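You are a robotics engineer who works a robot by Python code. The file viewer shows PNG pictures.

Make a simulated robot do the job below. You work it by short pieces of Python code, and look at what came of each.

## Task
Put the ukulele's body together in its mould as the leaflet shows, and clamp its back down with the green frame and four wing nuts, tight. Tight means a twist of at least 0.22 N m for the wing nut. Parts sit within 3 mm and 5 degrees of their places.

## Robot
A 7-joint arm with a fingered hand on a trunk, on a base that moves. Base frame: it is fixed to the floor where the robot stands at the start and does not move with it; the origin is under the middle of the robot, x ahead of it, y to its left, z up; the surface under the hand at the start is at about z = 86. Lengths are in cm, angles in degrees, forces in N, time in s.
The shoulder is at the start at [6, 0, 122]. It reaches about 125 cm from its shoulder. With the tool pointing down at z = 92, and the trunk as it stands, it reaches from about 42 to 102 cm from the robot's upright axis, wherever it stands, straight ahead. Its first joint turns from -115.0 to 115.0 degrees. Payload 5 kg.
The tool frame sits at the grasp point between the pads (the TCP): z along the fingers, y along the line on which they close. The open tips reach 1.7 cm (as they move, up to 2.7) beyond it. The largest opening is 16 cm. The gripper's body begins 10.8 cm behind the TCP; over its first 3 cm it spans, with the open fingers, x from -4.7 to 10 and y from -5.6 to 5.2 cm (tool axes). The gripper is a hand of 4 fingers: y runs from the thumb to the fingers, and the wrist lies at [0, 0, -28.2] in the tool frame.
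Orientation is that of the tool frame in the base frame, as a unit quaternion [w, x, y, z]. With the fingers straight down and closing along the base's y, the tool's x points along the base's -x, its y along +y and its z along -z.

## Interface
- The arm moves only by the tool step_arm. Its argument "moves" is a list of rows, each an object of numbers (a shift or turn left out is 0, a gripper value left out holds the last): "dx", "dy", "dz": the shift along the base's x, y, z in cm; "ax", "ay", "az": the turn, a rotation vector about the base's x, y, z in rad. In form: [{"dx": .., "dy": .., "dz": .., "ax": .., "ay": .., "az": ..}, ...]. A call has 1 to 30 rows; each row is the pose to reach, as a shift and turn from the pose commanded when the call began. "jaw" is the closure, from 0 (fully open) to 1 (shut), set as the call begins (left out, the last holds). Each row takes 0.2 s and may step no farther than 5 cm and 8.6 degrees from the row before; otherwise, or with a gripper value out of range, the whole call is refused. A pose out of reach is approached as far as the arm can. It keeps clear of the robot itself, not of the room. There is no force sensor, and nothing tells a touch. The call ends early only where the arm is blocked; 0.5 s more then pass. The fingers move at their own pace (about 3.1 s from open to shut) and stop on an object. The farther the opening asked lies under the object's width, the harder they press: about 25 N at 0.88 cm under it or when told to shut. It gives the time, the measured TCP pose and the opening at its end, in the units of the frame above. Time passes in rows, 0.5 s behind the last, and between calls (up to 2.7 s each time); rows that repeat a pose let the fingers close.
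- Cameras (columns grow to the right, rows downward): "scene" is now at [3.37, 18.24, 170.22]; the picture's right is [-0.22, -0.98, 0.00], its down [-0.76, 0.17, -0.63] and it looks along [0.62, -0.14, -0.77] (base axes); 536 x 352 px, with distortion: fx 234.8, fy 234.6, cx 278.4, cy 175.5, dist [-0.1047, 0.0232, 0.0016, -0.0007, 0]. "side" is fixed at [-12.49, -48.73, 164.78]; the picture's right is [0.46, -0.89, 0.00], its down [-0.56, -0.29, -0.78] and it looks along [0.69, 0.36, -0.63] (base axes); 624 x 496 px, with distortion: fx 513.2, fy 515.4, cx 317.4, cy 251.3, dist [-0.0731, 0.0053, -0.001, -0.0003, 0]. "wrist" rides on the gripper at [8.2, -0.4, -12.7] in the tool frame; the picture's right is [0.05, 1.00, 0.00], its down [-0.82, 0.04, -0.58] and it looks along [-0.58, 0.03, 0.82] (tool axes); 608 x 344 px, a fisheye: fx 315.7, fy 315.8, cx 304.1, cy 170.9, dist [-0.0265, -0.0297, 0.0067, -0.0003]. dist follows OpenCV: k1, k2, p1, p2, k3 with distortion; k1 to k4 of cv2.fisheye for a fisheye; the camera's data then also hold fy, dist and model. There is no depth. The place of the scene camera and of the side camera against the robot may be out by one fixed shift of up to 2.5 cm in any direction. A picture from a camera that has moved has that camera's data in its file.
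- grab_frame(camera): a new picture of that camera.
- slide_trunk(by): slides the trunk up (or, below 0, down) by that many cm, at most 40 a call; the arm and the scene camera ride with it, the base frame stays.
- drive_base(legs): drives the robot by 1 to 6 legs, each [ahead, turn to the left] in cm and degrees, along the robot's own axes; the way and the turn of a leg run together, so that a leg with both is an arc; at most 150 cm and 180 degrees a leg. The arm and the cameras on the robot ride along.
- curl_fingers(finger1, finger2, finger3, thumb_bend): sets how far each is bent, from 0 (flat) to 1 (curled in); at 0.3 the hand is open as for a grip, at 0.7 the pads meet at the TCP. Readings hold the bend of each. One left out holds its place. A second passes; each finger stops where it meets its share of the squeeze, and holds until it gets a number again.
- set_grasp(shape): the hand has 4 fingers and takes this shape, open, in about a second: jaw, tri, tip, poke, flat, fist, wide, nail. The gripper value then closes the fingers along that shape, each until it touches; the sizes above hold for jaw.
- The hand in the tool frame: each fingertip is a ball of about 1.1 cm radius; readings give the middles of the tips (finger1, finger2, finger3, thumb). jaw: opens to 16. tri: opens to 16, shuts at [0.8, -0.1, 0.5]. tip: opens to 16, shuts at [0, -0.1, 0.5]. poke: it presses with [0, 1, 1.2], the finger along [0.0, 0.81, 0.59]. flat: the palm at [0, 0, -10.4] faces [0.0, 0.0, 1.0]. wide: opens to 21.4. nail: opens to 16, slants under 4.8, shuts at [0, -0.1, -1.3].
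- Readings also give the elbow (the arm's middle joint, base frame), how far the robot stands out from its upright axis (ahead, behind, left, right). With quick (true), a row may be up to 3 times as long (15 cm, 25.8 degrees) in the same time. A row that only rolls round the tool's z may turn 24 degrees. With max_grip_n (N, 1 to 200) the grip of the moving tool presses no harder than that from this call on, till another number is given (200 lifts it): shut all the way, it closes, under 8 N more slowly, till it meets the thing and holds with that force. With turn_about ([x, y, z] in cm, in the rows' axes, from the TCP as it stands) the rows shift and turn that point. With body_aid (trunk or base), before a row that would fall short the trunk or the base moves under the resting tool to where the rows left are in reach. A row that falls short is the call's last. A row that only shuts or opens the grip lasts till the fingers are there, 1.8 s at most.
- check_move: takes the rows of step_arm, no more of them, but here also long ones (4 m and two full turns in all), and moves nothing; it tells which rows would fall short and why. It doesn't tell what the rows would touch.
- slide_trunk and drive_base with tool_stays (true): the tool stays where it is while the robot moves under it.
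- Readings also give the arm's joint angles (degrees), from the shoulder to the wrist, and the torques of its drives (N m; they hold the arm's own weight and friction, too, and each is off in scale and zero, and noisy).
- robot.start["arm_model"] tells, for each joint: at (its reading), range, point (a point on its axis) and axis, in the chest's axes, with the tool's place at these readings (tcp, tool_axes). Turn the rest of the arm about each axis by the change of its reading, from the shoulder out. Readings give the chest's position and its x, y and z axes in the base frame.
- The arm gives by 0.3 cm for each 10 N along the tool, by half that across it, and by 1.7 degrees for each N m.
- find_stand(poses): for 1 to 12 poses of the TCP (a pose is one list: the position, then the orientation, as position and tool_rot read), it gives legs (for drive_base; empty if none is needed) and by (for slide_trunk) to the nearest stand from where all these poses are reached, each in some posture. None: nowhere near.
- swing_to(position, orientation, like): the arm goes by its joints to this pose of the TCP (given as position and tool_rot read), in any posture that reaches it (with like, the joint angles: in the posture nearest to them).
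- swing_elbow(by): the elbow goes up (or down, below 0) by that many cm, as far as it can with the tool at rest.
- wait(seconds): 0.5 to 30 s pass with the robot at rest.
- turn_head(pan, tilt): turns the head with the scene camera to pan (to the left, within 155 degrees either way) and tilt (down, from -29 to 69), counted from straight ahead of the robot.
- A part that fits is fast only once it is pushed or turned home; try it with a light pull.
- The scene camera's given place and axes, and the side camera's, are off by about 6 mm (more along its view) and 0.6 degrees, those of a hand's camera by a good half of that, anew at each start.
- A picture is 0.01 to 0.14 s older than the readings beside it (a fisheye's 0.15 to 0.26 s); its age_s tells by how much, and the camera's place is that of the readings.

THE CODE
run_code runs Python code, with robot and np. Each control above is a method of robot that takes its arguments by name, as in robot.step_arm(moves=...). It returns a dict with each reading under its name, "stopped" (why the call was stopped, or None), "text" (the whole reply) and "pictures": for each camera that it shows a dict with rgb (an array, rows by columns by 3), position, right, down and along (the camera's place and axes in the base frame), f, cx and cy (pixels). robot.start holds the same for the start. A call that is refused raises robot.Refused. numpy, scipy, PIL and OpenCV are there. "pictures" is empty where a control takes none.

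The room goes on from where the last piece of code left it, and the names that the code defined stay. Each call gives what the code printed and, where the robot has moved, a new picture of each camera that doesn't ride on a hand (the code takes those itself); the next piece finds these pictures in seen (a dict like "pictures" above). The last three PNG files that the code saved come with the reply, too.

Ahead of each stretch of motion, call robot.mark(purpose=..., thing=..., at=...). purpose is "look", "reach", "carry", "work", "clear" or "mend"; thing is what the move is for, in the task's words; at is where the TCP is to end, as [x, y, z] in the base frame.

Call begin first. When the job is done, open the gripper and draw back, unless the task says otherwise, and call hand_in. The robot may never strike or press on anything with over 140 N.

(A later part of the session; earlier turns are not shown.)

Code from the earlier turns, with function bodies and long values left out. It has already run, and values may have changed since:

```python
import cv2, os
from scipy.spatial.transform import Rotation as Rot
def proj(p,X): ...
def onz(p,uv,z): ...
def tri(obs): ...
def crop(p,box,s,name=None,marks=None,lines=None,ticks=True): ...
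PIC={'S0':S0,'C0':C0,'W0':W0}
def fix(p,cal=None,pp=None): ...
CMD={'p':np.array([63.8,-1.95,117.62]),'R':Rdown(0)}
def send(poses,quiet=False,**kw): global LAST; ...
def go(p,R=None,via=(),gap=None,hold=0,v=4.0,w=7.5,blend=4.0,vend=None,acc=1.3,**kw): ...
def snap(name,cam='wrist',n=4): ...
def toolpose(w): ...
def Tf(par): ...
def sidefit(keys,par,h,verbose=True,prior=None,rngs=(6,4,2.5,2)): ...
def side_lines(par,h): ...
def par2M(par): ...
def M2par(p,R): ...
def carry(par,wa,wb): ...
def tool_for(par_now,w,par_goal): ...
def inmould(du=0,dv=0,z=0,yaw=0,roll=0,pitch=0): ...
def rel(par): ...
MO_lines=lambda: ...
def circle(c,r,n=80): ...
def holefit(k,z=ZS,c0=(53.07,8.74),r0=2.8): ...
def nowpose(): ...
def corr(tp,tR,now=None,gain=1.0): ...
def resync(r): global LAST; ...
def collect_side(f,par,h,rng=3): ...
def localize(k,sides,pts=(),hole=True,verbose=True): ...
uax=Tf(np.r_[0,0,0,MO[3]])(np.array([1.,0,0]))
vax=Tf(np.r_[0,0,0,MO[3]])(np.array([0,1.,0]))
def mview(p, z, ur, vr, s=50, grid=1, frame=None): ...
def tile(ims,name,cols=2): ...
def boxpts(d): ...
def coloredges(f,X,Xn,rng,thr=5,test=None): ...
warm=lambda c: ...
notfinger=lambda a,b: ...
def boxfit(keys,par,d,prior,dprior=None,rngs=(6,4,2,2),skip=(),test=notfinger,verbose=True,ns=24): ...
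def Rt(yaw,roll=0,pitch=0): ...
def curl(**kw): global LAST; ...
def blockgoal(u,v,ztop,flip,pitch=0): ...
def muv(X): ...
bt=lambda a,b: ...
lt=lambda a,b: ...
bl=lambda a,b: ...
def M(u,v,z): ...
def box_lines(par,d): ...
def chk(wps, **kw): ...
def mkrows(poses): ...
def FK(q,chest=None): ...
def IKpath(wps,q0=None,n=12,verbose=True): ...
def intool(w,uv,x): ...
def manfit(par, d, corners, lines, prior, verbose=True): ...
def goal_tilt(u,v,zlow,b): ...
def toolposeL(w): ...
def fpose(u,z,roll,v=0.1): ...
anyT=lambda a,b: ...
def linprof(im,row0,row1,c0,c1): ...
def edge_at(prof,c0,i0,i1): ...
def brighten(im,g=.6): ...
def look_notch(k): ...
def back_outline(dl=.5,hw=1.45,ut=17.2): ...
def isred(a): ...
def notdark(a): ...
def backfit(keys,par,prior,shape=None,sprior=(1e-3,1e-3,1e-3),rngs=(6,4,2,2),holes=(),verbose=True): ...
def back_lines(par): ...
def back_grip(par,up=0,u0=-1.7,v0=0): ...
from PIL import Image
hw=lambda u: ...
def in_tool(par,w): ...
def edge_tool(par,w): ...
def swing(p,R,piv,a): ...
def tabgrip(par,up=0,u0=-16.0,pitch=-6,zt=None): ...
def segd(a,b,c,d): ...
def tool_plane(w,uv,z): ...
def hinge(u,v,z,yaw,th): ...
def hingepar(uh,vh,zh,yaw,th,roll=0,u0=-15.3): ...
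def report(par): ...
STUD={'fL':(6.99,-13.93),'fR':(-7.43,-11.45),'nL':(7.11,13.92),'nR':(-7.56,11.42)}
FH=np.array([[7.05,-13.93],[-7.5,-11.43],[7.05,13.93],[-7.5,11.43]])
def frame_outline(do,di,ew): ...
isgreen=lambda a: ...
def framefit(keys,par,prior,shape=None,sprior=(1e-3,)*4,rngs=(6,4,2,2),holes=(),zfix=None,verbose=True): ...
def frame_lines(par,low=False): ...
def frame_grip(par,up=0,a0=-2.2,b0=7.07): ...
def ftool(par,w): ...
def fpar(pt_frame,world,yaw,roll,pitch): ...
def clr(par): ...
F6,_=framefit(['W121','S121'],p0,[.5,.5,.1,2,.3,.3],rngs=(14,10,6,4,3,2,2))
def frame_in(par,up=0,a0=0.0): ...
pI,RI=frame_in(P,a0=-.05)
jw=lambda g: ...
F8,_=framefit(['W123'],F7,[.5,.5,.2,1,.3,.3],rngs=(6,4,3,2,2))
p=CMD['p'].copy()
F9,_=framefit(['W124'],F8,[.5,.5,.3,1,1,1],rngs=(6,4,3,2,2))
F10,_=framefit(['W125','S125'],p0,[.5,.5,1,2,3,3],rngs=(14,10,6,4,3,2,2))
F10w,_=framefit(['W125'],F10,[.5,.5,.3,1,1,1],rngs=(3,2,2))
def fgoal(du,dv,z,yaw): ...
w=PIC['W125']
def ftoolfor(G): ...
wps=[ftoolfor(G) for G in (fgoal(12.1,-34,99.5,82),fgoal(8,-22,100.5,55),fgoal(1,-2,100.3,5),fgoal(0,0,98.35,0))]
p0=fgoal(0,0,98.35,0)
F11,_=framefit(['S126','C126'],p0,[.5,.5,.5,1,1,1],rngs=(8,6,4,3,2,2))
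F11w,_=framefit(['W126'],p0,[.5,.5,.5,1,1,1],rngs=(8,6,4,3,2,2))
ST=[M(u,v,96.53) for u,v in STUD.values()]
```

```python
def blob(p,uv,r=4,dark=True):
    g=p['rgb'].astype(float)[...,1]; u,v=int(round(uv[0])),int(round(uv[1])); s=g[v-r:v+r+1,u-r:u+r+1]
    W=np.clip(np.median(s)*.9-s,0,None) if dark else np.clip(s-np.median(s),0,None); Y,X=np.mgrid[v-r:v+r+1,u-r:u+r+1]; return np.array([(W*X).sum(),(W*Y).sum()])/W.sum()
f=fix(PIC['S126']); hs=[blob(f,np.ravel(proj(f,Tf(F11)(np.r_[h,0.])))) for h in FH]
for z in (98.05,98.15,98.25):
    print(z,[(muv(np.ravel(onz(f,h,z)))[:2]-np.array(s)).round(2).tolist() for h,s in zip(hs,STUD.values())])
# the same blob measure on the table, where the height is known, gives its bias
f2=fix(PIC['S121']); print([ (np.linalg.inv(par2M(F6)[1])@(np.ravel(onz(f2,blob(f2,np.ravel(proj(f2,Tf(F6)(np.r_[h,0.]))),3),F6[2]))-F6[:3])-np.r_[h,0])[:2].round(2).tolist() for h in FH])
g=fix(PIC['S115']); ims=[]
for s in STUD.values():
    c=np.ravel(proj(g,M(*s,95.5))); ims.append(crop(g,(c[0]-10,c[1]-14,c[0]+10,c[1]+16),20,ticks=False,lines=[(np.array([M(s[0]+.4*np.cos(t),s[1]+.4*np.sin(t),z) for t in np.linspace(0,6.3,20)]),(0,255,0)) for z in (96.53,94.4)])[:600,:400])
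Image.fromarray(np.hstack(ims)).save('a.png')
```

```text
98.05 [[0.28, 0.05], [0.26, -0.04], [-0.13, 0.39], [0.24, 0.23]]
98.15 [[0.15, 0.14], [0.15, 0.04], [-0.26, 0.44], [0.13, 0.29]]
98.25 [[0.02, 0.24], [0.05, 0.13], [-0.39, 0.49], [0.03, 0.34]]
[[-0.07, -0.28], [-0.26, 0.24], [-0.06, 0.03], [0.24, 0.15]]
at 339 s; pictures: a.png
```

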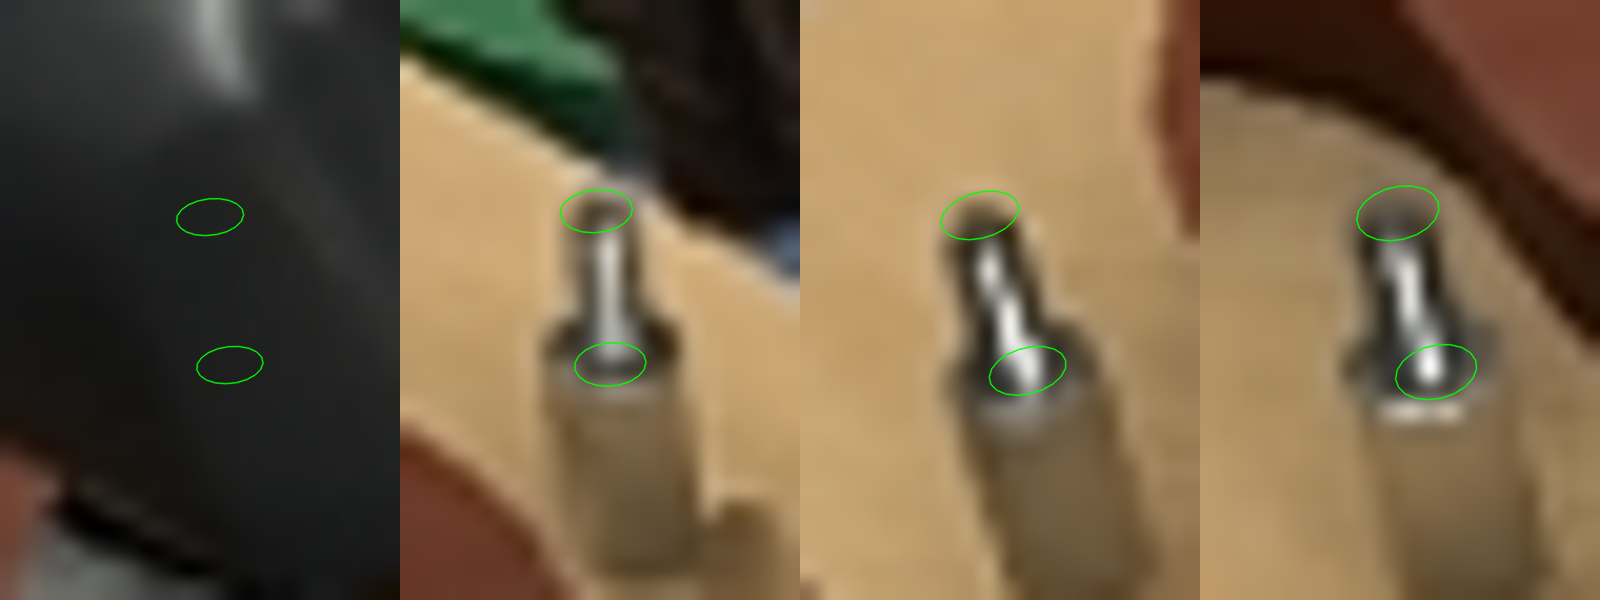

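```python
p0=CMD['p']-.07*uax-.18*vax; R0=Rot.from_euler('z',-.1,degrees=True).as_matrix()@CMD['R']
r=send([(p0+[0,0,z],R0) for z in (-.05,-.25,-.5,-.75,-1.0,-1.0)])
snap('W127','wrist'); snap('S127','side'); snap('C127','scene')
F12,_=framefit(['S127','C127'],fgoal(0,0,97.2,0),[.5,.5,.5,1,1,1],rngs=(8,6,4,3,2,2))
F12w,_=framefit(['W127'],fgoal(0,0,97.4,0),[.5,.5,.5,1,1,1],rngs=(8,6,4,3,2,2)); ftool(F12w,PIC['W127'])
crop(fix(PIC['S127']),(100,180,290,320),9,'b.png')
```

```text
t 340.2 pos [54.43 13.8  97.35] err [-0.06  0.12 -0.09] roterr [0.03 0.16 0.05] gap 18.28 stopped None
   q [-34.4, 27.9, -21.8, 127.6, 22.1, 27.7, 100.3] tau [0.66, -37.51, -2.06, -10.52, 0.03, -0.55, 0.08]
   tips [[3.03, 9.8, 0.08], [-0.02, 10.09, 0.0], [-2.94, 9.78, 0.14], [-0.08, -9.81, -0.05]] bend [0.25, 0.22, 0.24, 0.17]
[ 0.13 -0.05  5.46  0.    0.02  0.48] [0.93 2.33 1.73 1.16] [('S127', 123, 0.28), ('C127', 137, 0.27)]
[-0.03 -0.05  5.6  -0.11  0.4  -0.26] [0.93 2.33 1.73 1.16] [('W127', 90, 0.44)]
tool in frame [0.29 0.06 0.13] tips [[-9.51, -2.99, 0.1], [-9.8, 0.06, 0.15], [-9.5, 2.98, -0.03], [10.1, 0.16, 0.16]]
at 340 s; pictures: scene, side, b.png
```

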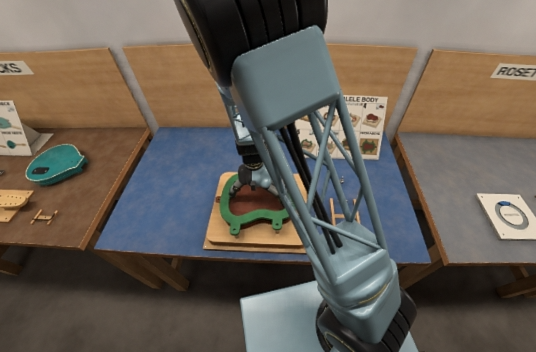

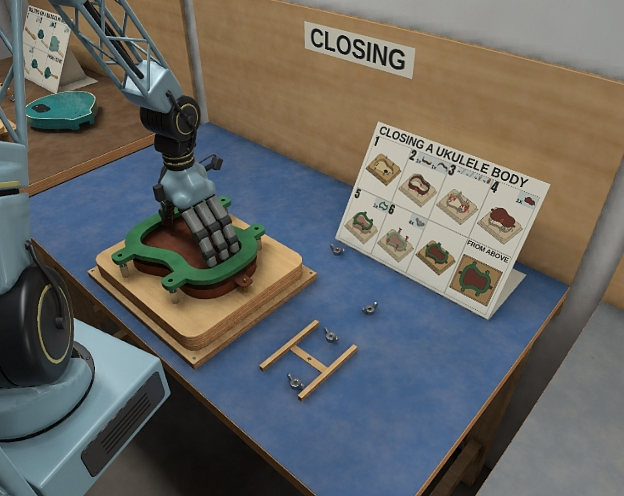

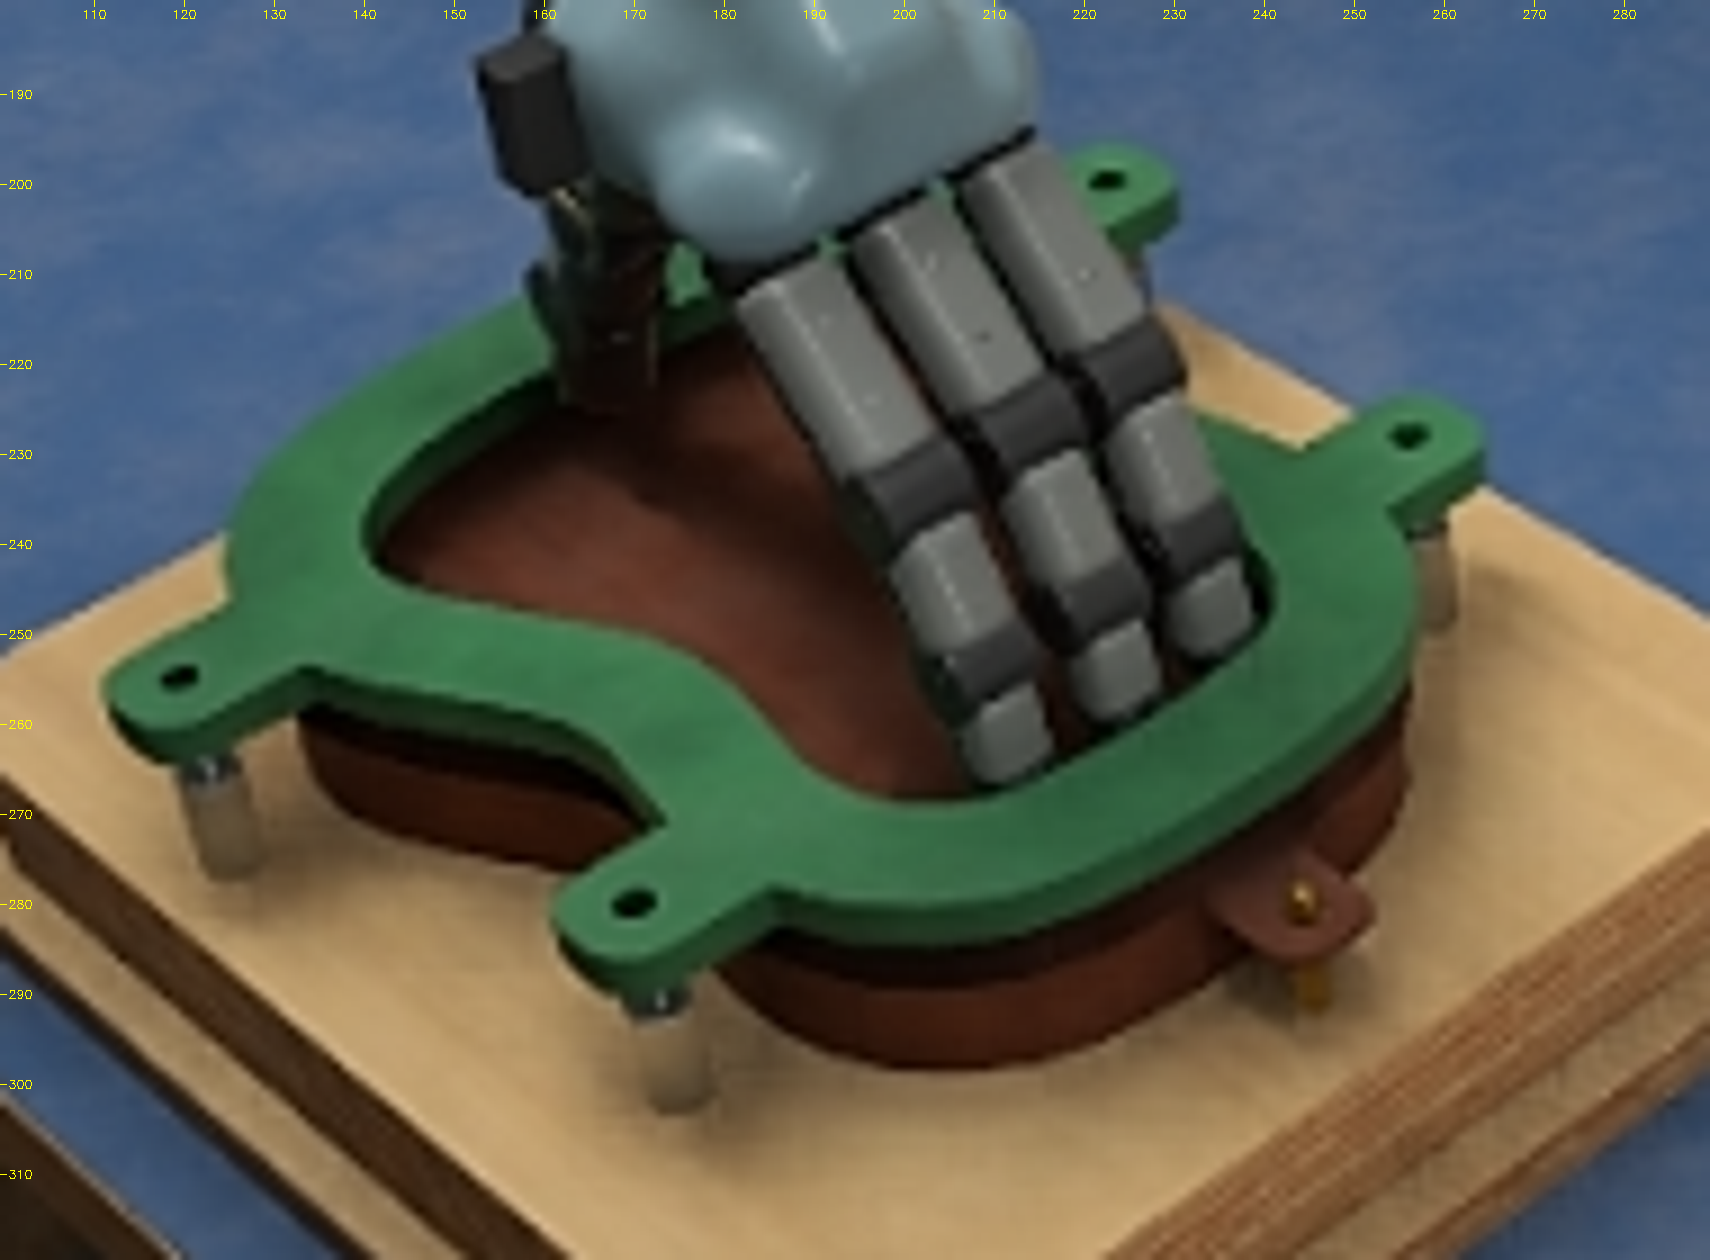

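```python
r=go(CMD['p']+[0,0,-1.5],None,v=.5,acc=.3,vend=.08,hold=1)
snap('W128','wrist'); snap('S128','side'); snap('C128','scene')
F13,_=framefit(['S128','C128'],fgoal(0,0,95.7,0),[.5,.5,.5,1,1,1],rngs=(8,6,4,3,2,2))
F13w,_=framefit(['W128'],fgoal(0,0,95.8,0),[.5,.5,.5,1,1,1],rngs=(8,6,4,3,2,2)); ftool(F13w,PIC['W128'])
crop(fix(PIC['S128']),(100,180,290,320),9,'b.png')
crop(dict(fix(PIC['W128']),rgb=brighten(PIC['W128']['rgb'],.8)),(0,0,608,344),2,'a.png')
```

```text
t 341.9 pos [54.56 13.67 96.12] err [ 0.07 -0.01  0.18] roterr [ 0.11 -0.08 -0.07] gap 18.29 stopped None
   q [-33.5, 29.3, -20.8, 127.7, 23.2, 26.0, 99.4] tau [0.03, -33.41, -1.78, -8.8, 0.08, -0.15, 0.03]
   tips [[3.03, 9.8, 0.08], [-0.02, 10.09, 0.0], [-2.94, 9.78, 0.14], [-0.08, -9.81, -0.05]] bend [0.25, 0.22, 0.25, 0.17]
[ 0.12 -0.13  3.91  0.18 -0.17  0.08] [0.93 2.33 1.73 1.16] [('S128', 177, 0.29), ('C128', 147, 0.27)]
[ 0.03 -0.01  4.15  0.04  0.6  -0.5 ] [0.93 2.33 1.73 1.16] [('W128', 141, 0.37)]
tool in frame [0.28 0.05 0.22] tips [[-9.52, -2.99, 0.25], [-9.81, 0.06, 0.29], [-9.51, 2.98, 0.1], [10.09, 0.14, 0.2]]
at 342 s; pictures: scene, side, b.png, a.png
```

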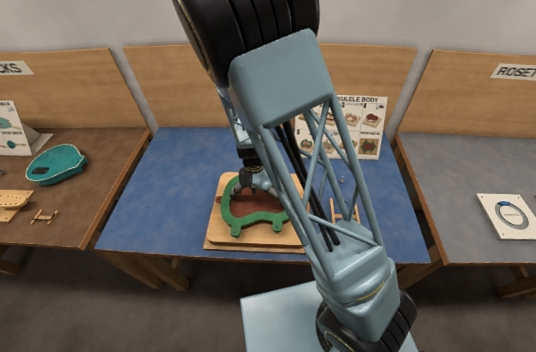

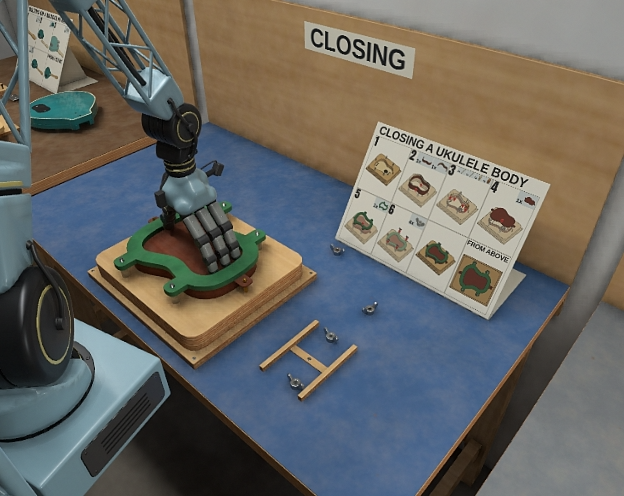

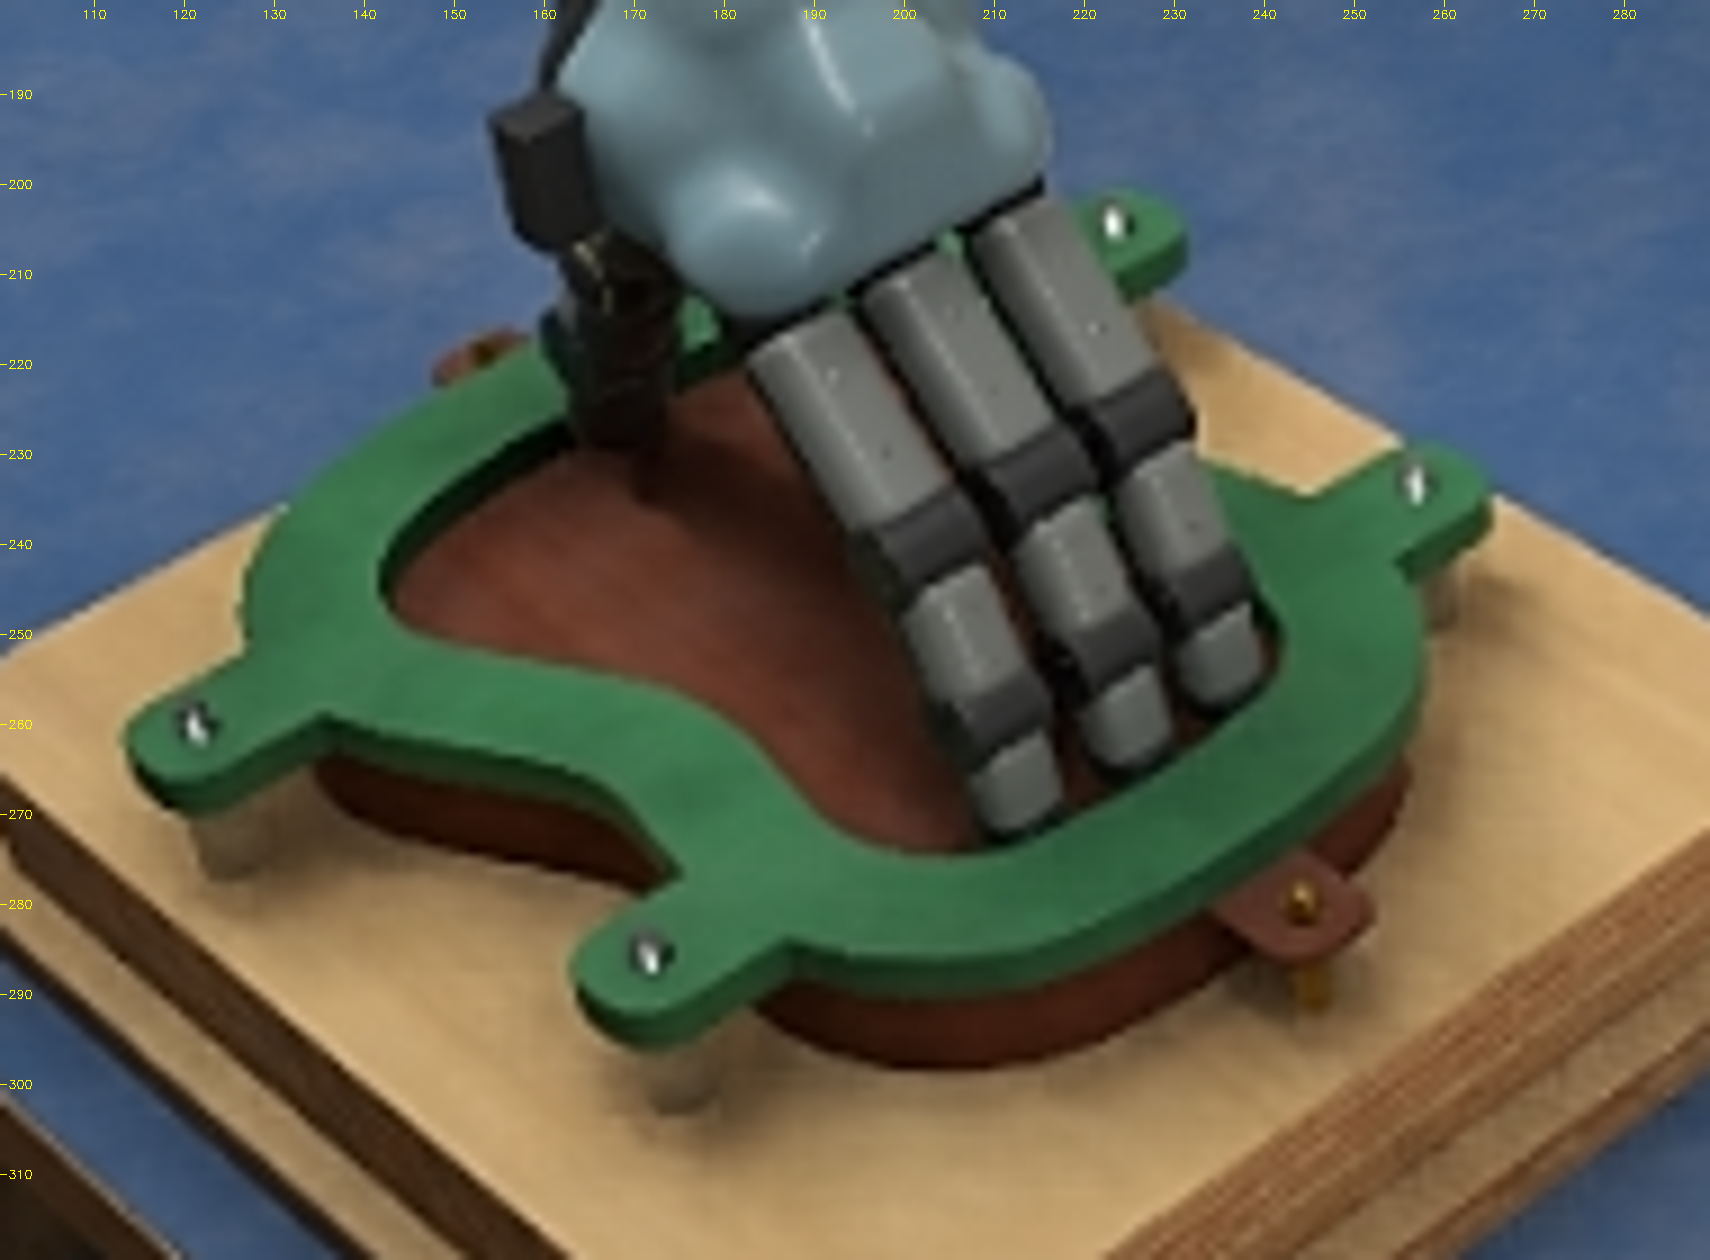

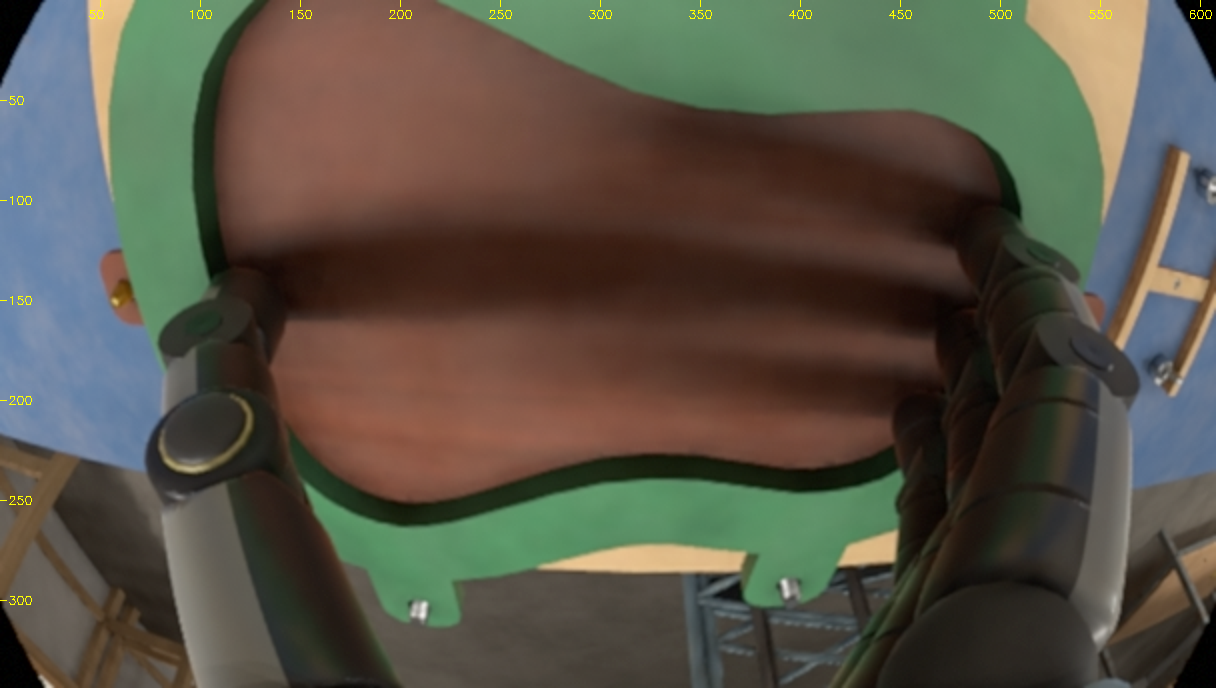

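```python
NUT0=[(-17.54,-27.44),(-35.47,-17.14),(-34.2,-5.84),(-36.7,6.97)]
keys=[k for k in PIC if k.startswith('W')]
for j,(u,v) in enumerate(NUT0):
    X=M(u,v,87.2); L=[]
    for k in keys:
        f=fix(PIC[k]); d=X-f['position']
        if d@f['along']/np.linalg.norm(d)<.45: continue
        uv=np.ravel(proj(f,X))
        if 15<uv[0]<593 and 15<uv[1]<329: L.append((round(float(np.linalg.norm(d)),1),k,uv.round().astype(int).tolist()))
    print(j,sorted(L)[:14])
rows=[]
for j,(u,v) in enumerate(NUT0):
    X=M(u,v,87.2); ims=[]
    for k in (['S128','C89','W113','W114','W116','W122'] if j==0 else ['S128','C89','W111','W114','W115','W128']):
        f=fix(PIC[k]); uv=np.ravel(proj(f,X)); uv=np.clip(uv,20,[f['rgb'].shape[1]-21,f['rgb'].shape[0]-21]); h=20 if k[0]=='W' else (15 if k[0]=='S' else 10)
        im=crop(f,(int(uv[0])-h,int(uv[1])-h,int(uv[0])+h,int(uv[1])+h),300/(2*h),ticks=False); cv2.putText(im,k,(5,15),0,.5,(255,255,0),1); ims.append(im)
    rows.append(np.hstack(ims))
Image.fromarray(np.vstack(rows)).save('a.png')
```

```text
0 [(26.4, 'W25', [396, 220]), (26.5, 'W26', [394, 216]), (27.4, 'W44', [541, 231]), (28.0, 'W116', [16, 20]), (28.9, 'W24', [391, 191]), (30.9, 'W42', [496, 281]), (31.3, 'W43', [468, 297]), (35.5, 'W114', [568, 157]), (36.3, 'W27', [396, 146]), (36.4, 'W113', [560, 148]), (37.1, 'W6', [134, 84]), (38.5, 'W40', [330, 279]), (39.1, 'W115', [522, 142]), (39.1, 'W30', [541, 185])]
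1 [(15.2, 'W44', [341, 55]), (16.8, 'W46', [482, 175]), (16.8, 'W47', [485, 177]), (17.0, 'W48', [479, 177]), (18.3, 'W42', [309, 168]), (19.7, 'W43', [274, 197]), (21.4, 'W25', [149, 101]), (21.6, 'W26', [149, 99]), (22.1, 'W45', [438, 138]), (24.7, 'W24', [173, 81]), (25.7, 'W49', [422, 96]), (27.0, 'W41', [258, 263]), (33.1, 'W5', [472, 253]), (34.1, 'W40', [170, 198])]
2 [(19.1, 'W41', [271, 149]), (23.8, 'W46', [404, 299]), (23.8, 'W47', [405, 301]), (24.0, 'W48', [401, 300]), (27.9, 'W40', [161, 98]), (28.3, 'W45', [386, 249]), (29.3, 'W39', [174, 93]), (30.1, 'W5', [544, 167]), (30.7, 'W49', [381, 204]), (31.8, 'W3', [523, 192]), (32.2, 'W4', [531, 154]), (33.8, 'W27', [156, 72]), (34.0, 'W114', [348, 279]), (34.9, 'W2', [492, 163])]
3 [(28.5, 'W5', [588, 31]), (29.1, 'W3', [577, 67]), (30.9, 'W4', [574, 31]), (32.5, 'W2', [537, 50]), (36.1, 'W114', [230, 287]), (37.2, 'W113', [232, 272]), (39.3, 'W45', [380, 316]), (39.5, 'W30', [233, 308]), (40.6, 'W115', [215, 240]), (40.6, 'W28', [233, 296]), (40.6, 'W29', [233, 296]), (40.6, 'W49', [377, 280]), (41.6, 'W54', [571, 190]), (41.7, 'W112', [240, 246])]
at 342 s; pictures: a.png
```

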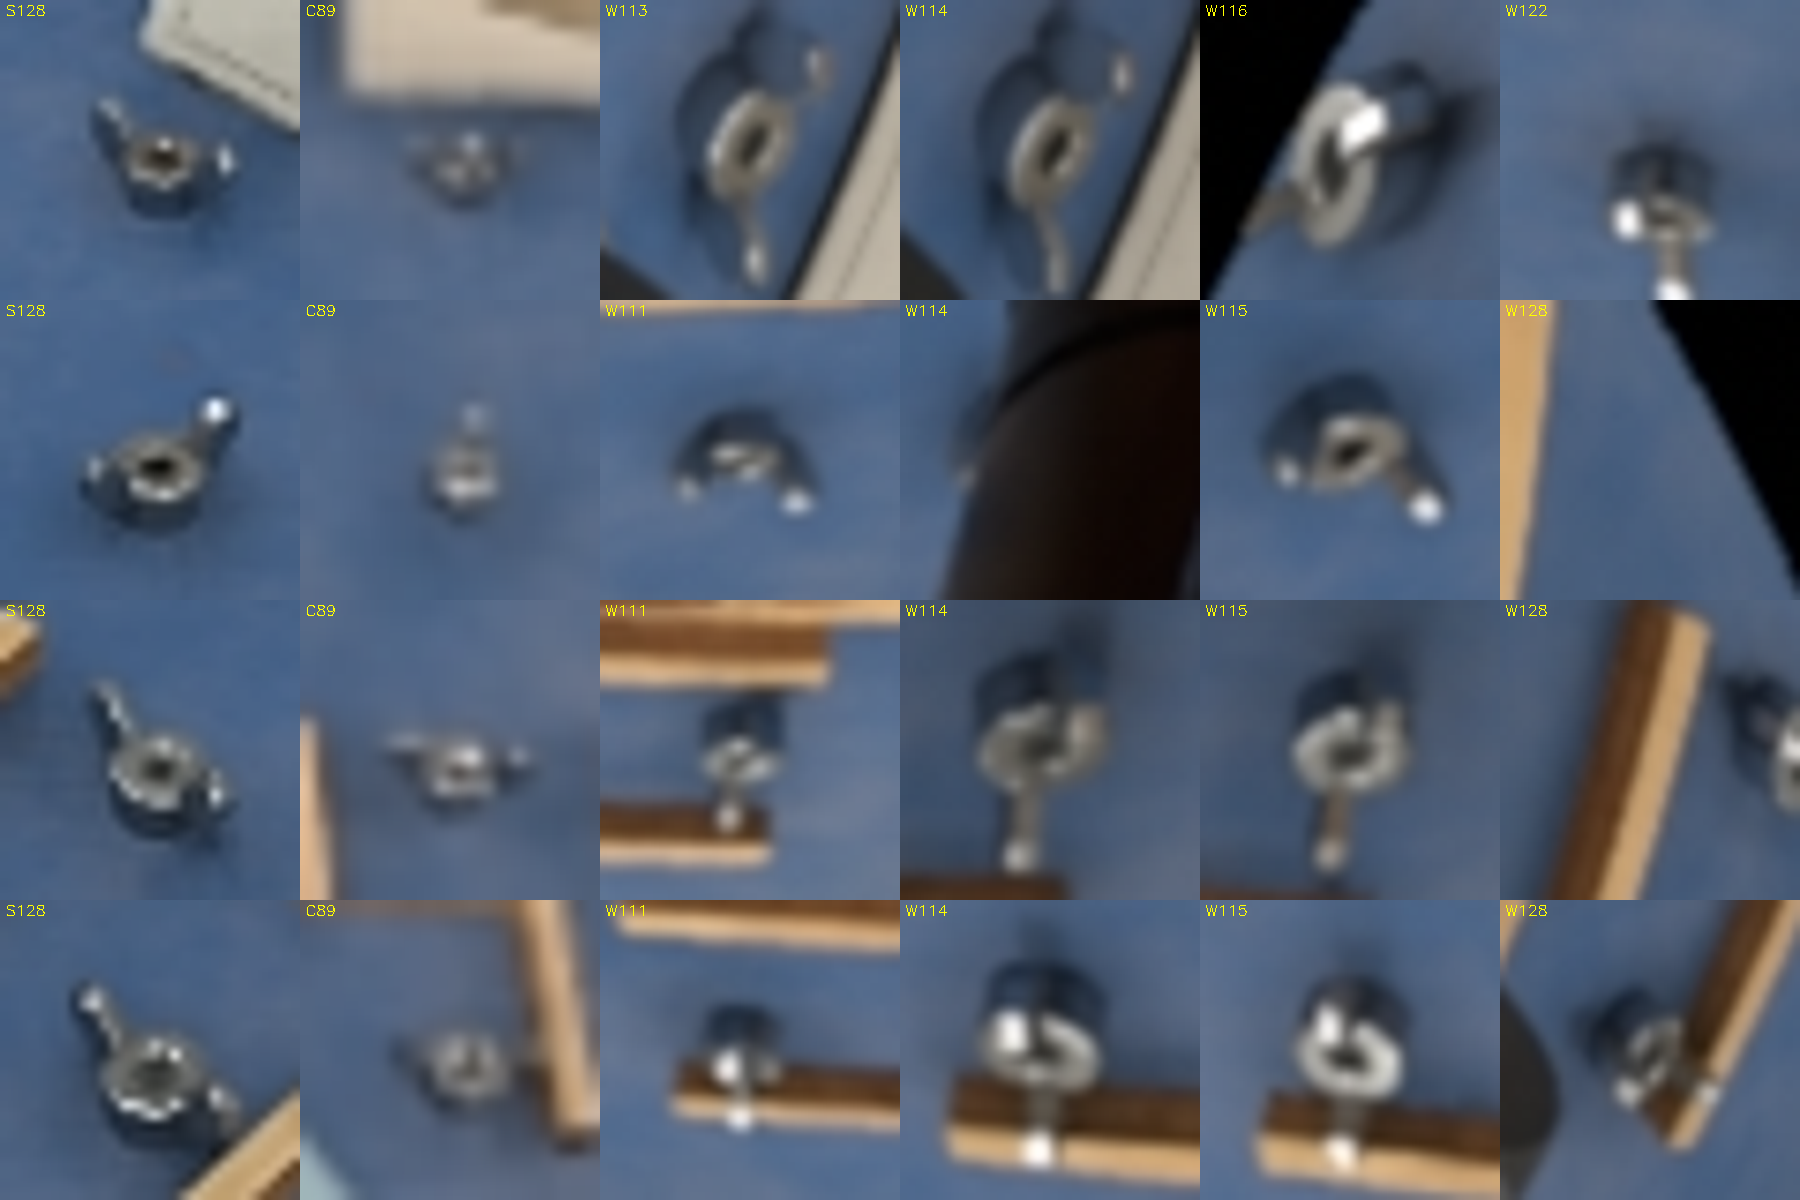

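```python
ims=[]
for j,k in [(1,'W44'),(1,'W46'),(1,'W42'),(1,'W43'),(1,'W25'),(2,'W41'),(0,'W25'),(2,'W46')]:
    X=M(*NUT0[j],87.2); f=fix(PIC[k]); uv=np.ravel(proj(f,X)); h=48 if j==1 and k!='W25' else 40
    c=np.clip(uv,h,[608-h,344-h]).astype(int)
    im=crop(dict(f,rgb=brighten(f['rgb'],.75)),(c[0]-h,c[1]-h,c[0]+h,c[1]+h),480/(2*h)); cv2.putText(im,k,(5,470),0,.6,(255,255,0),1); ims.append(im)
tile(ims,'a.png',cols=4)
```

```text
at 342 s; pictures: a.png
```

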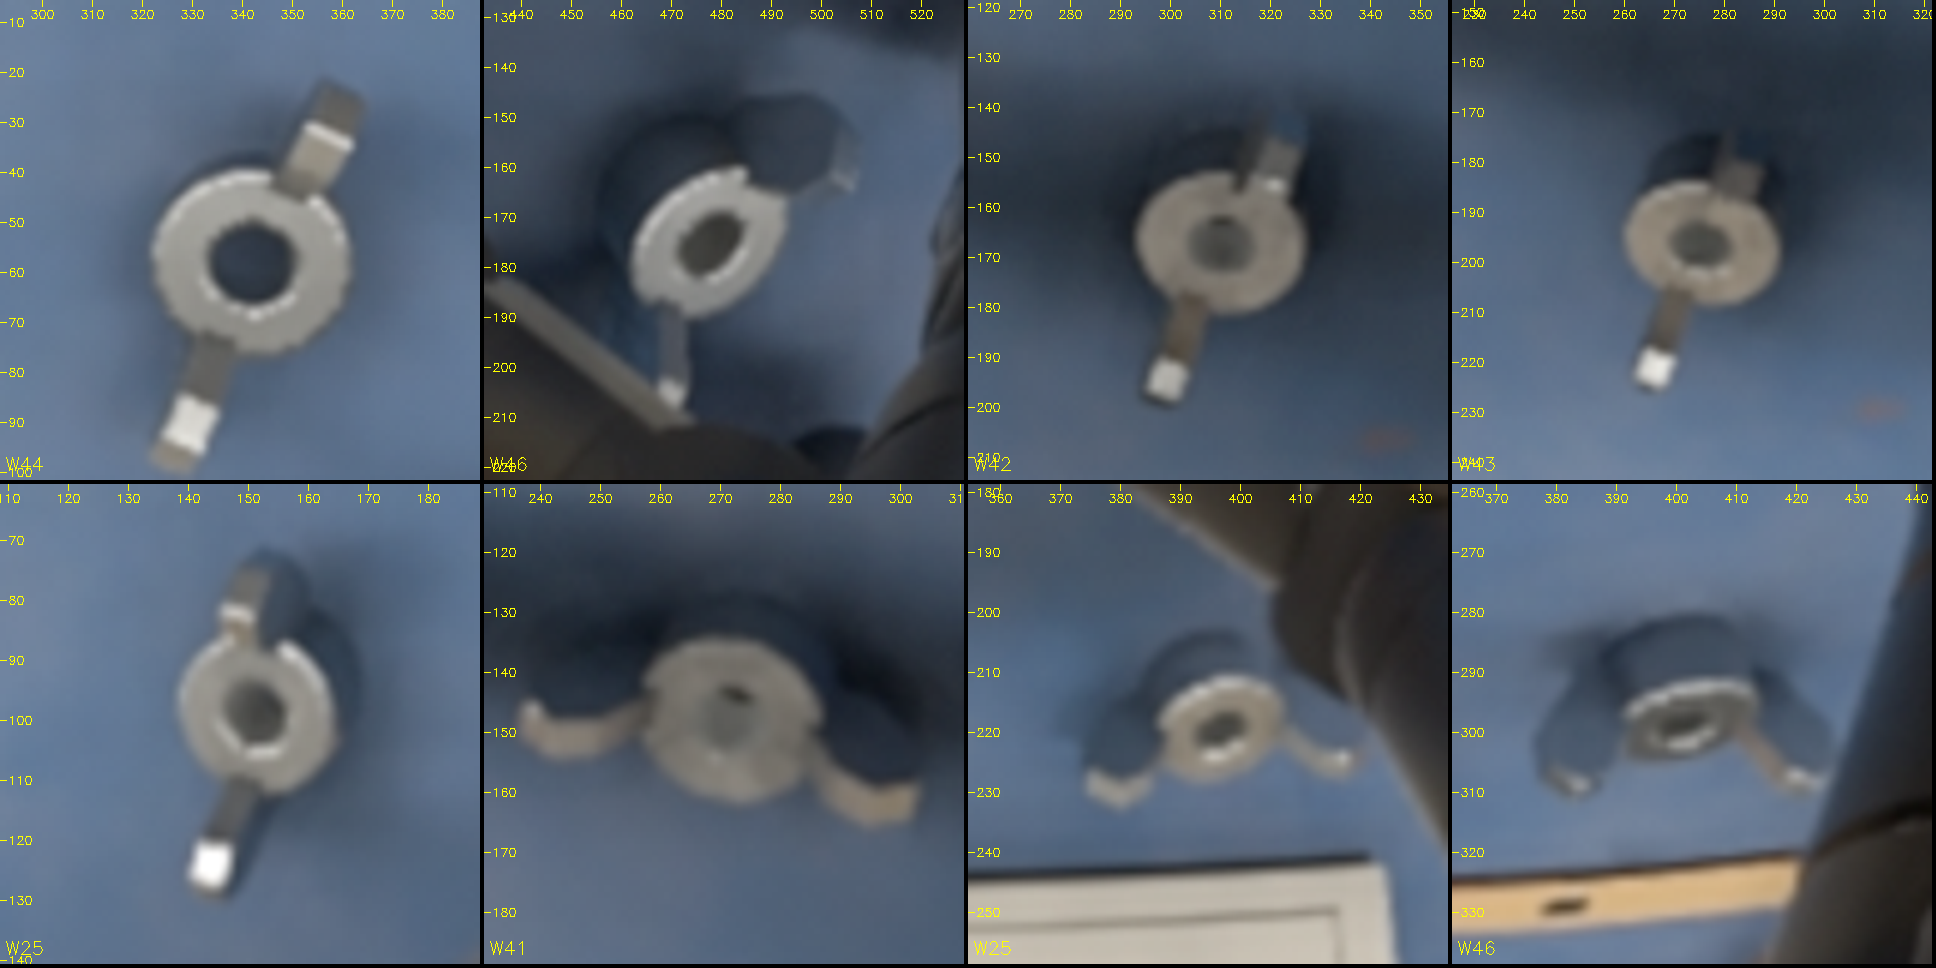

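```python
def T3(obs):
    o=tri([(fix(PIC[k]),np.array(uv,float)) for k,uv in obs]); return o
h=T3([('W44',(342,57.5)),('W42',(310,167.5)),('W43',(275,196)),('W25',(151,98.5)),('W46',(478,175.5))]); print(h)
t=T3([('W44',(330,90)),('W42',(299.5,194.5)),('W43',(266,221)),('W25',(144,124)),('W46',(470,205))]); print(t)
h=h[0] if isinstance(h,tuple) else h; t=t[0] if isinstance(t,tuple) else t
print(muv(h),muv(t),np.linalg.norm((t-h)[:2]),np.degrees(np.arctan2(*(t-h)[1::-1])))
def planeview(k,c,ang,s=110,off=0):
    f=fix(PIC[k]); e=np.array([np.cos(np.radians(ang)),np.sin(np.radians(ang)),0]); n=np.array([-e[1],e[0],0]); n*=np.sign(n@(f['position']-c))
    r=np.arange(-2.8,2.8,1/s); z=np.arange(2.8,-.4,-1/s); Rr,Z=np.meshgrid(r,z)
    X=np.r_[c[:2],86.03]+Rr[...,None]*e+Z[...,None]*np.array([0,0,1.])+off*n; uv=proj(f,X).astype(np.float32)
    im=cv2.remap(brighten(f['rgb'],.7),uv[...,0],uv[...,1],cv2.INTER_CUBIC); o=im.copy()
    for x in np.arange(-2.5,2.6,.5): cv2.line(o,(int((x+2.8)*s),0),(int((x+2.8)*s),im.shape[0]),(255,255,0),1)
    for y in np.arange(0,2.6,.5): cv2.line(o,(0,int((2.8-y)*s)),(im.shape[1],int((2.8-y)*s)),(255,255,0),1)
    return cv2.addWeighted(im,.75,o,.25,0)
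ang=np.degrees(np.arctan2(*(t-h)[1::-1]))
tile([planeview('W46',h,ang,off=.2),planeview('W47',h,ang,off=.2),planeview('W45',h,ang,off=.2),planeview('W115',h,ang,off=.2),planeview('W49',h,ang,off=.2),planeview('S128',h,ang,off=.2)],'a.png',cols=3)
```

```text
(array([ 61.73, -25.02,  87.12]), [array([ 0.8, -3.3]), array([ 0.5, -0.5]), array([0.7, 0. ]), array([-0.2,  1.9]), array([ 1.7, -0.9])])
(array([ 62.12, -25.02,  89.22]), [array([ 15.1, -15.5]), array([9.1, 0.4]), array([5.6, 2.9]), array([-3.4, -4.3]), array([ 28.2, -10.3])])
[-35.38 -17.11  87.12] [-35.28 -17.49  89.22] 0.39151922973898134 0.4851744059589855
at 342 s; pictures: a.png
```

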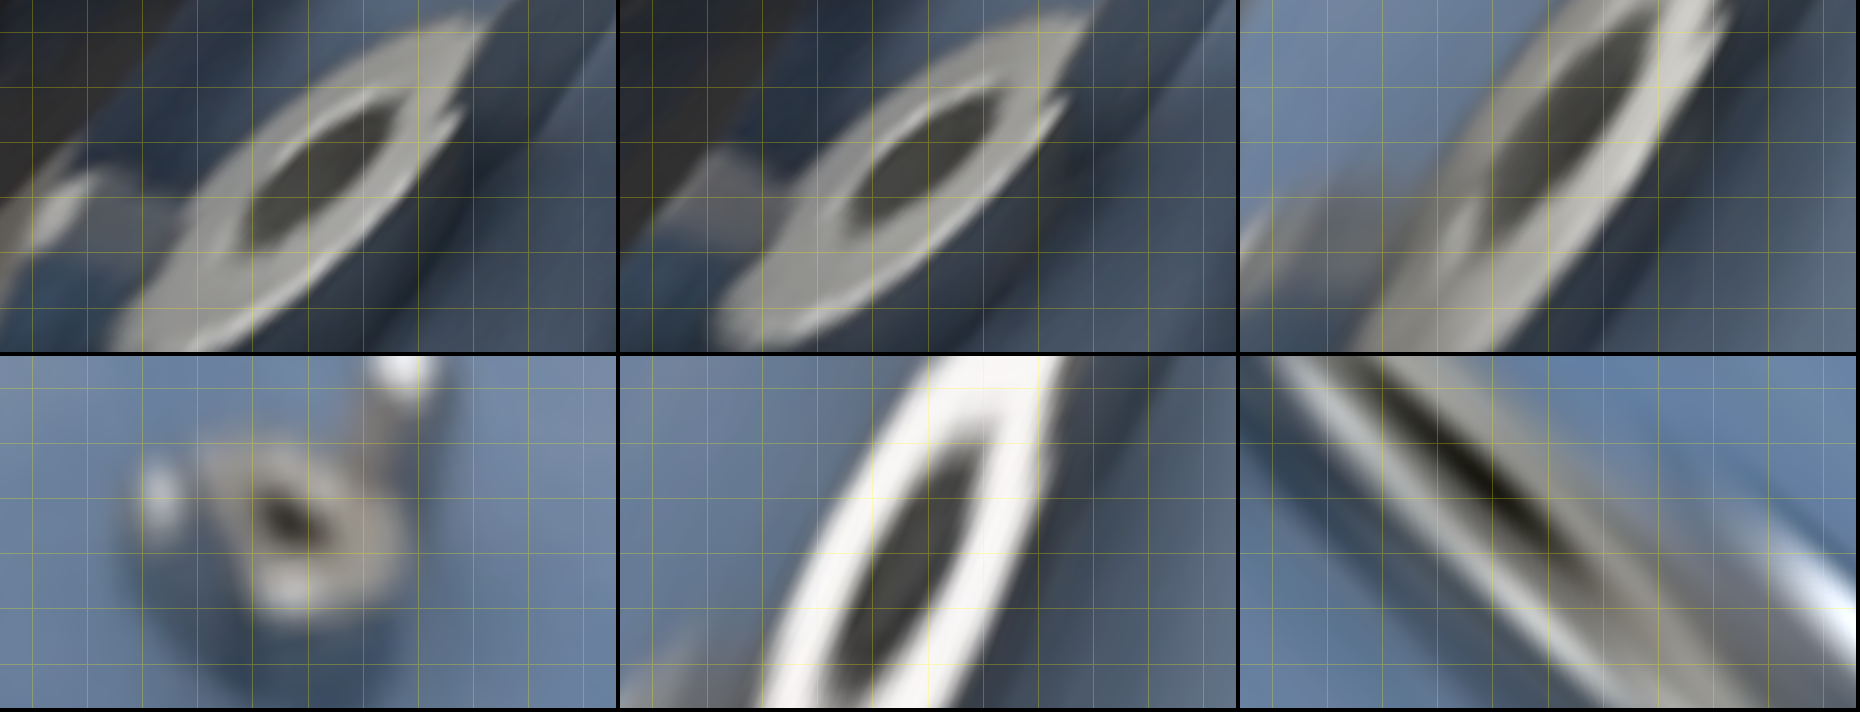

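```python
f=fix(PIC['W44']); e1=np.ravel(onz(f,np.array([360,24.]),87.6)); e2=np.ravel(onz(f,np.array([326.5,98.5]),87.6)); hc=np.ravel(onz(f,np.array([342,57.5]),87.1))
ang=np.degrees(np.arctan2(*(e1-e2)[1::-1])); print(ang,np.linalg.norm(e1-e2),muv(hc), 'hub d',np.linalg.norm(np.ravel(onz(f,np.array([322,57.5]),87.1))-np.ravel(onz(f,np.array([362,57.5]),87.1))),'hole d',np.linalg.norm(np.ravel(onz(f,np.array([333,57.5]),87.1))-np.ravel(onz(f,np.array([351.3,57.5]),87.1))))
f=fix(PIC['W41']); e1=np.ravel(onz(f,np.array([238,147.]),87.9)); e2=np.ravel(onz(f,np.array([302,160]),87.9)); h2=np.ravel(onz(f,np.array([272,148.]),87.1)); ang2=np.degrees(np.arctan2(*(e1-e2)[1::-1])); print(ang2,muv(h2))
tile([planeview('W46',h,ang,off=.2),planeview('W111',h,ang,off=.2),planeview('W115',h,ang,off=.2),planeview('W41',h2,ang2,off=.2),planeview('W46',h2,ang2,off=.2),planeview('W48',h2,ang2,off=.2)],'a.png',cols=3)
```

```text
147.9743766409933 4.036829356890083 [-35.4  -17.29  87.1 ] hub d 1.9149888006950873 hole d 0.8752377743846412
-111.92671890156595 [-34.17  -5.81  87.1 ]
at 342 s; pictures: a.png
```

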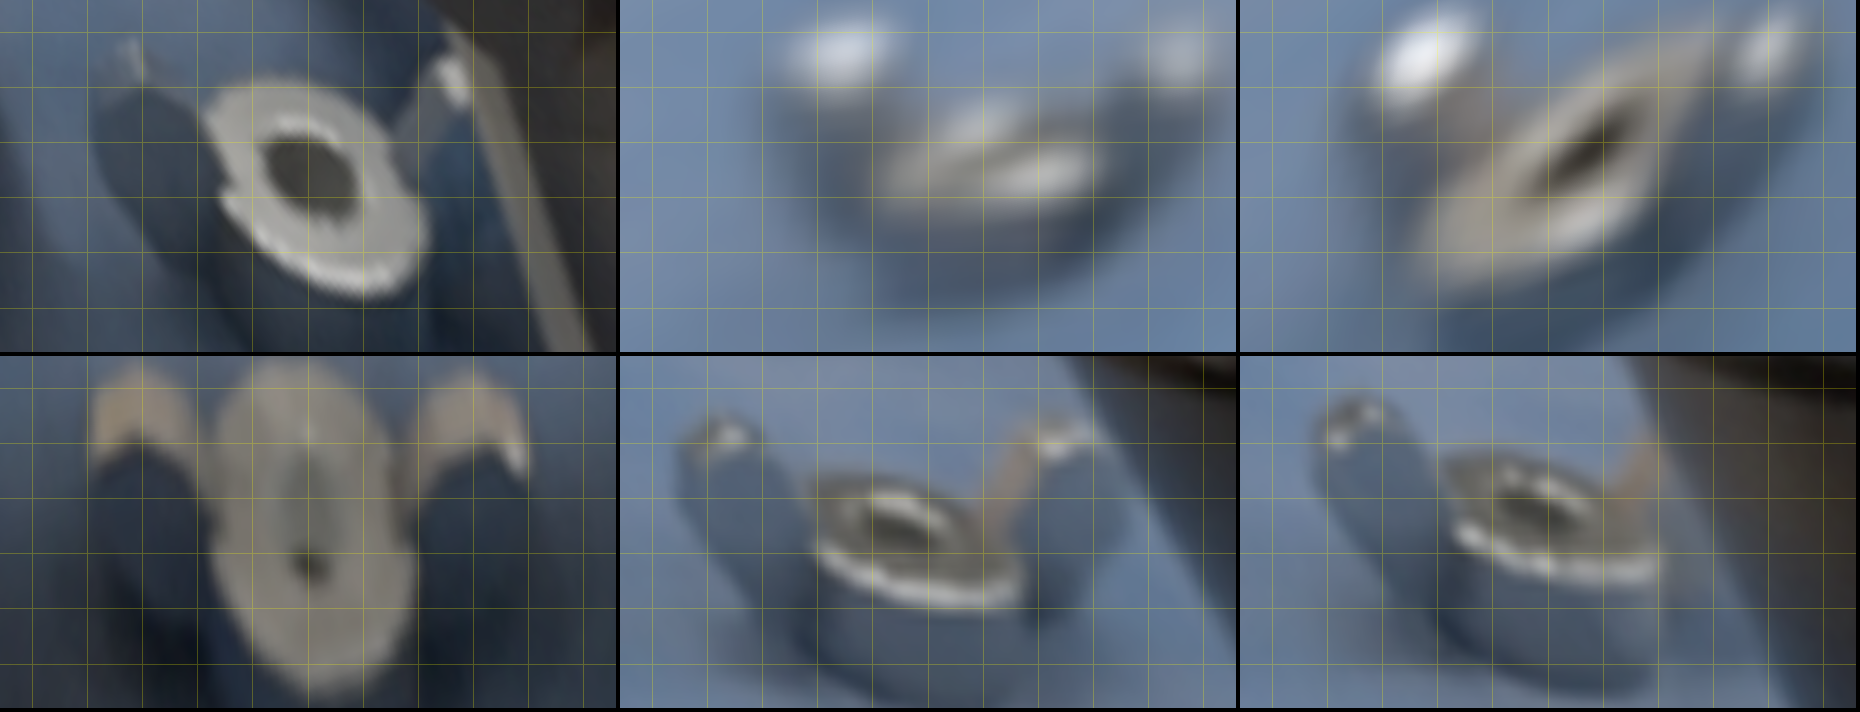

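```python
NW=np.array([(.85,1.05),(1.15,1.75),(1.5,2.0),(1.95,1.75),(2.0,1.45),(1.3,.45),(.95,.3)])
def nut_lines(c,ang,R=None):
    # c = centre of the hub's underside
    e=np.array([np.cos(np.radians(ang)),np.sin(np.radians(ang)),0]); n=np.array([-e[1],e[0],0]); z=np.array([0,0,1.])
    if R is not None: e,n,z=R@e,R@n,R@z
    t=np.linspace(0,2*np.pi,25)[:,None]; L=[(c+r*(np.cos(t)*e+np.sin(t)*n)+h*z,col) for r,h,col in ((.95,1.08,(0,255,0)),(.44,1.08,(0,255,255)),(.95,0,(255,128,0)))]
    for s in (1,-1):
        for o in (.2,-.2): L.append((c+s*NW[:,:1]*e+NW[:,1:]*z+o*n,(255,255,0)))
    return L
f=fix(PIC['W25']); e1=np.ravel(onz(f,np.array([379,229.5]),88.03)); e2=np.ravel(onz(f,np.array([415.5,225.]),88.03)); h0=np.ravel(onz(f,np.array([396.5,219.]),87.1)); ang0=np.degrees(np.arctan2(*(e1-e2)[1::-1])); print(ang0,muv(h0),np.linalg.norm(e1-e2))
f=fix(PIC['S128']); 
NUT=[(M(-17.54,-27.44,86.03),ang0%180),(M(-35.42,-17.16,86.03),148.),(M(-34.18,-5.82,86.03),68.),(M(-36.7,6.97,86.03),77.)]
rows=[]
for j,(c,a) in enumerate(NUT):
    ims=[]
    for k in [['S128','W25','W44','W114','W122'],['S128','W44','W42','W25','W115'],['S128','W41','W46','W114','W115'],['S128','W3','W4','W114','W115']][j]:
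        f=fix(PIC[k]); uv=np.ravel(proj(f,c+[0,0,1.1])); d=np.linalg.norm(c-f['position']); h=int(np.clip(3*f['f']/d,12,45)); uv=np.clip(uv,h,[f['rgb'].shape[1]-h-1,f['rgb'].shape[0]-h-1]).astype(int)
        im=crop(f,(uv[0]-h,uv[1]-h,uv[0]+h,uv[1]+h),361/(2*h),ticks=False,lines=nut_lines(c,a))[:360,:360]; cv2.putText(im,k,(5,15),0,.5,(255,255,0),1); ims.append(im)
    rows.append(np.hstack(ims))
Image.fromarray(np.vstack(rows)).save('a.png')
Image.fromarray(np.hstack([mview(fix(PIC[k]),87.0,(-44,-8),(-38,14),s=18,grid=2) for k in ('S128','W115')])).save('b.png')
crop(fix(PIC['S128']),(250,310,370,410),14,'c.png')
```

```text
-98.43979336894085 [-17.42 -27.45  87.1 ] 3.121068147891769
at 342 s; pictures: a.png, b.png, c.png
```

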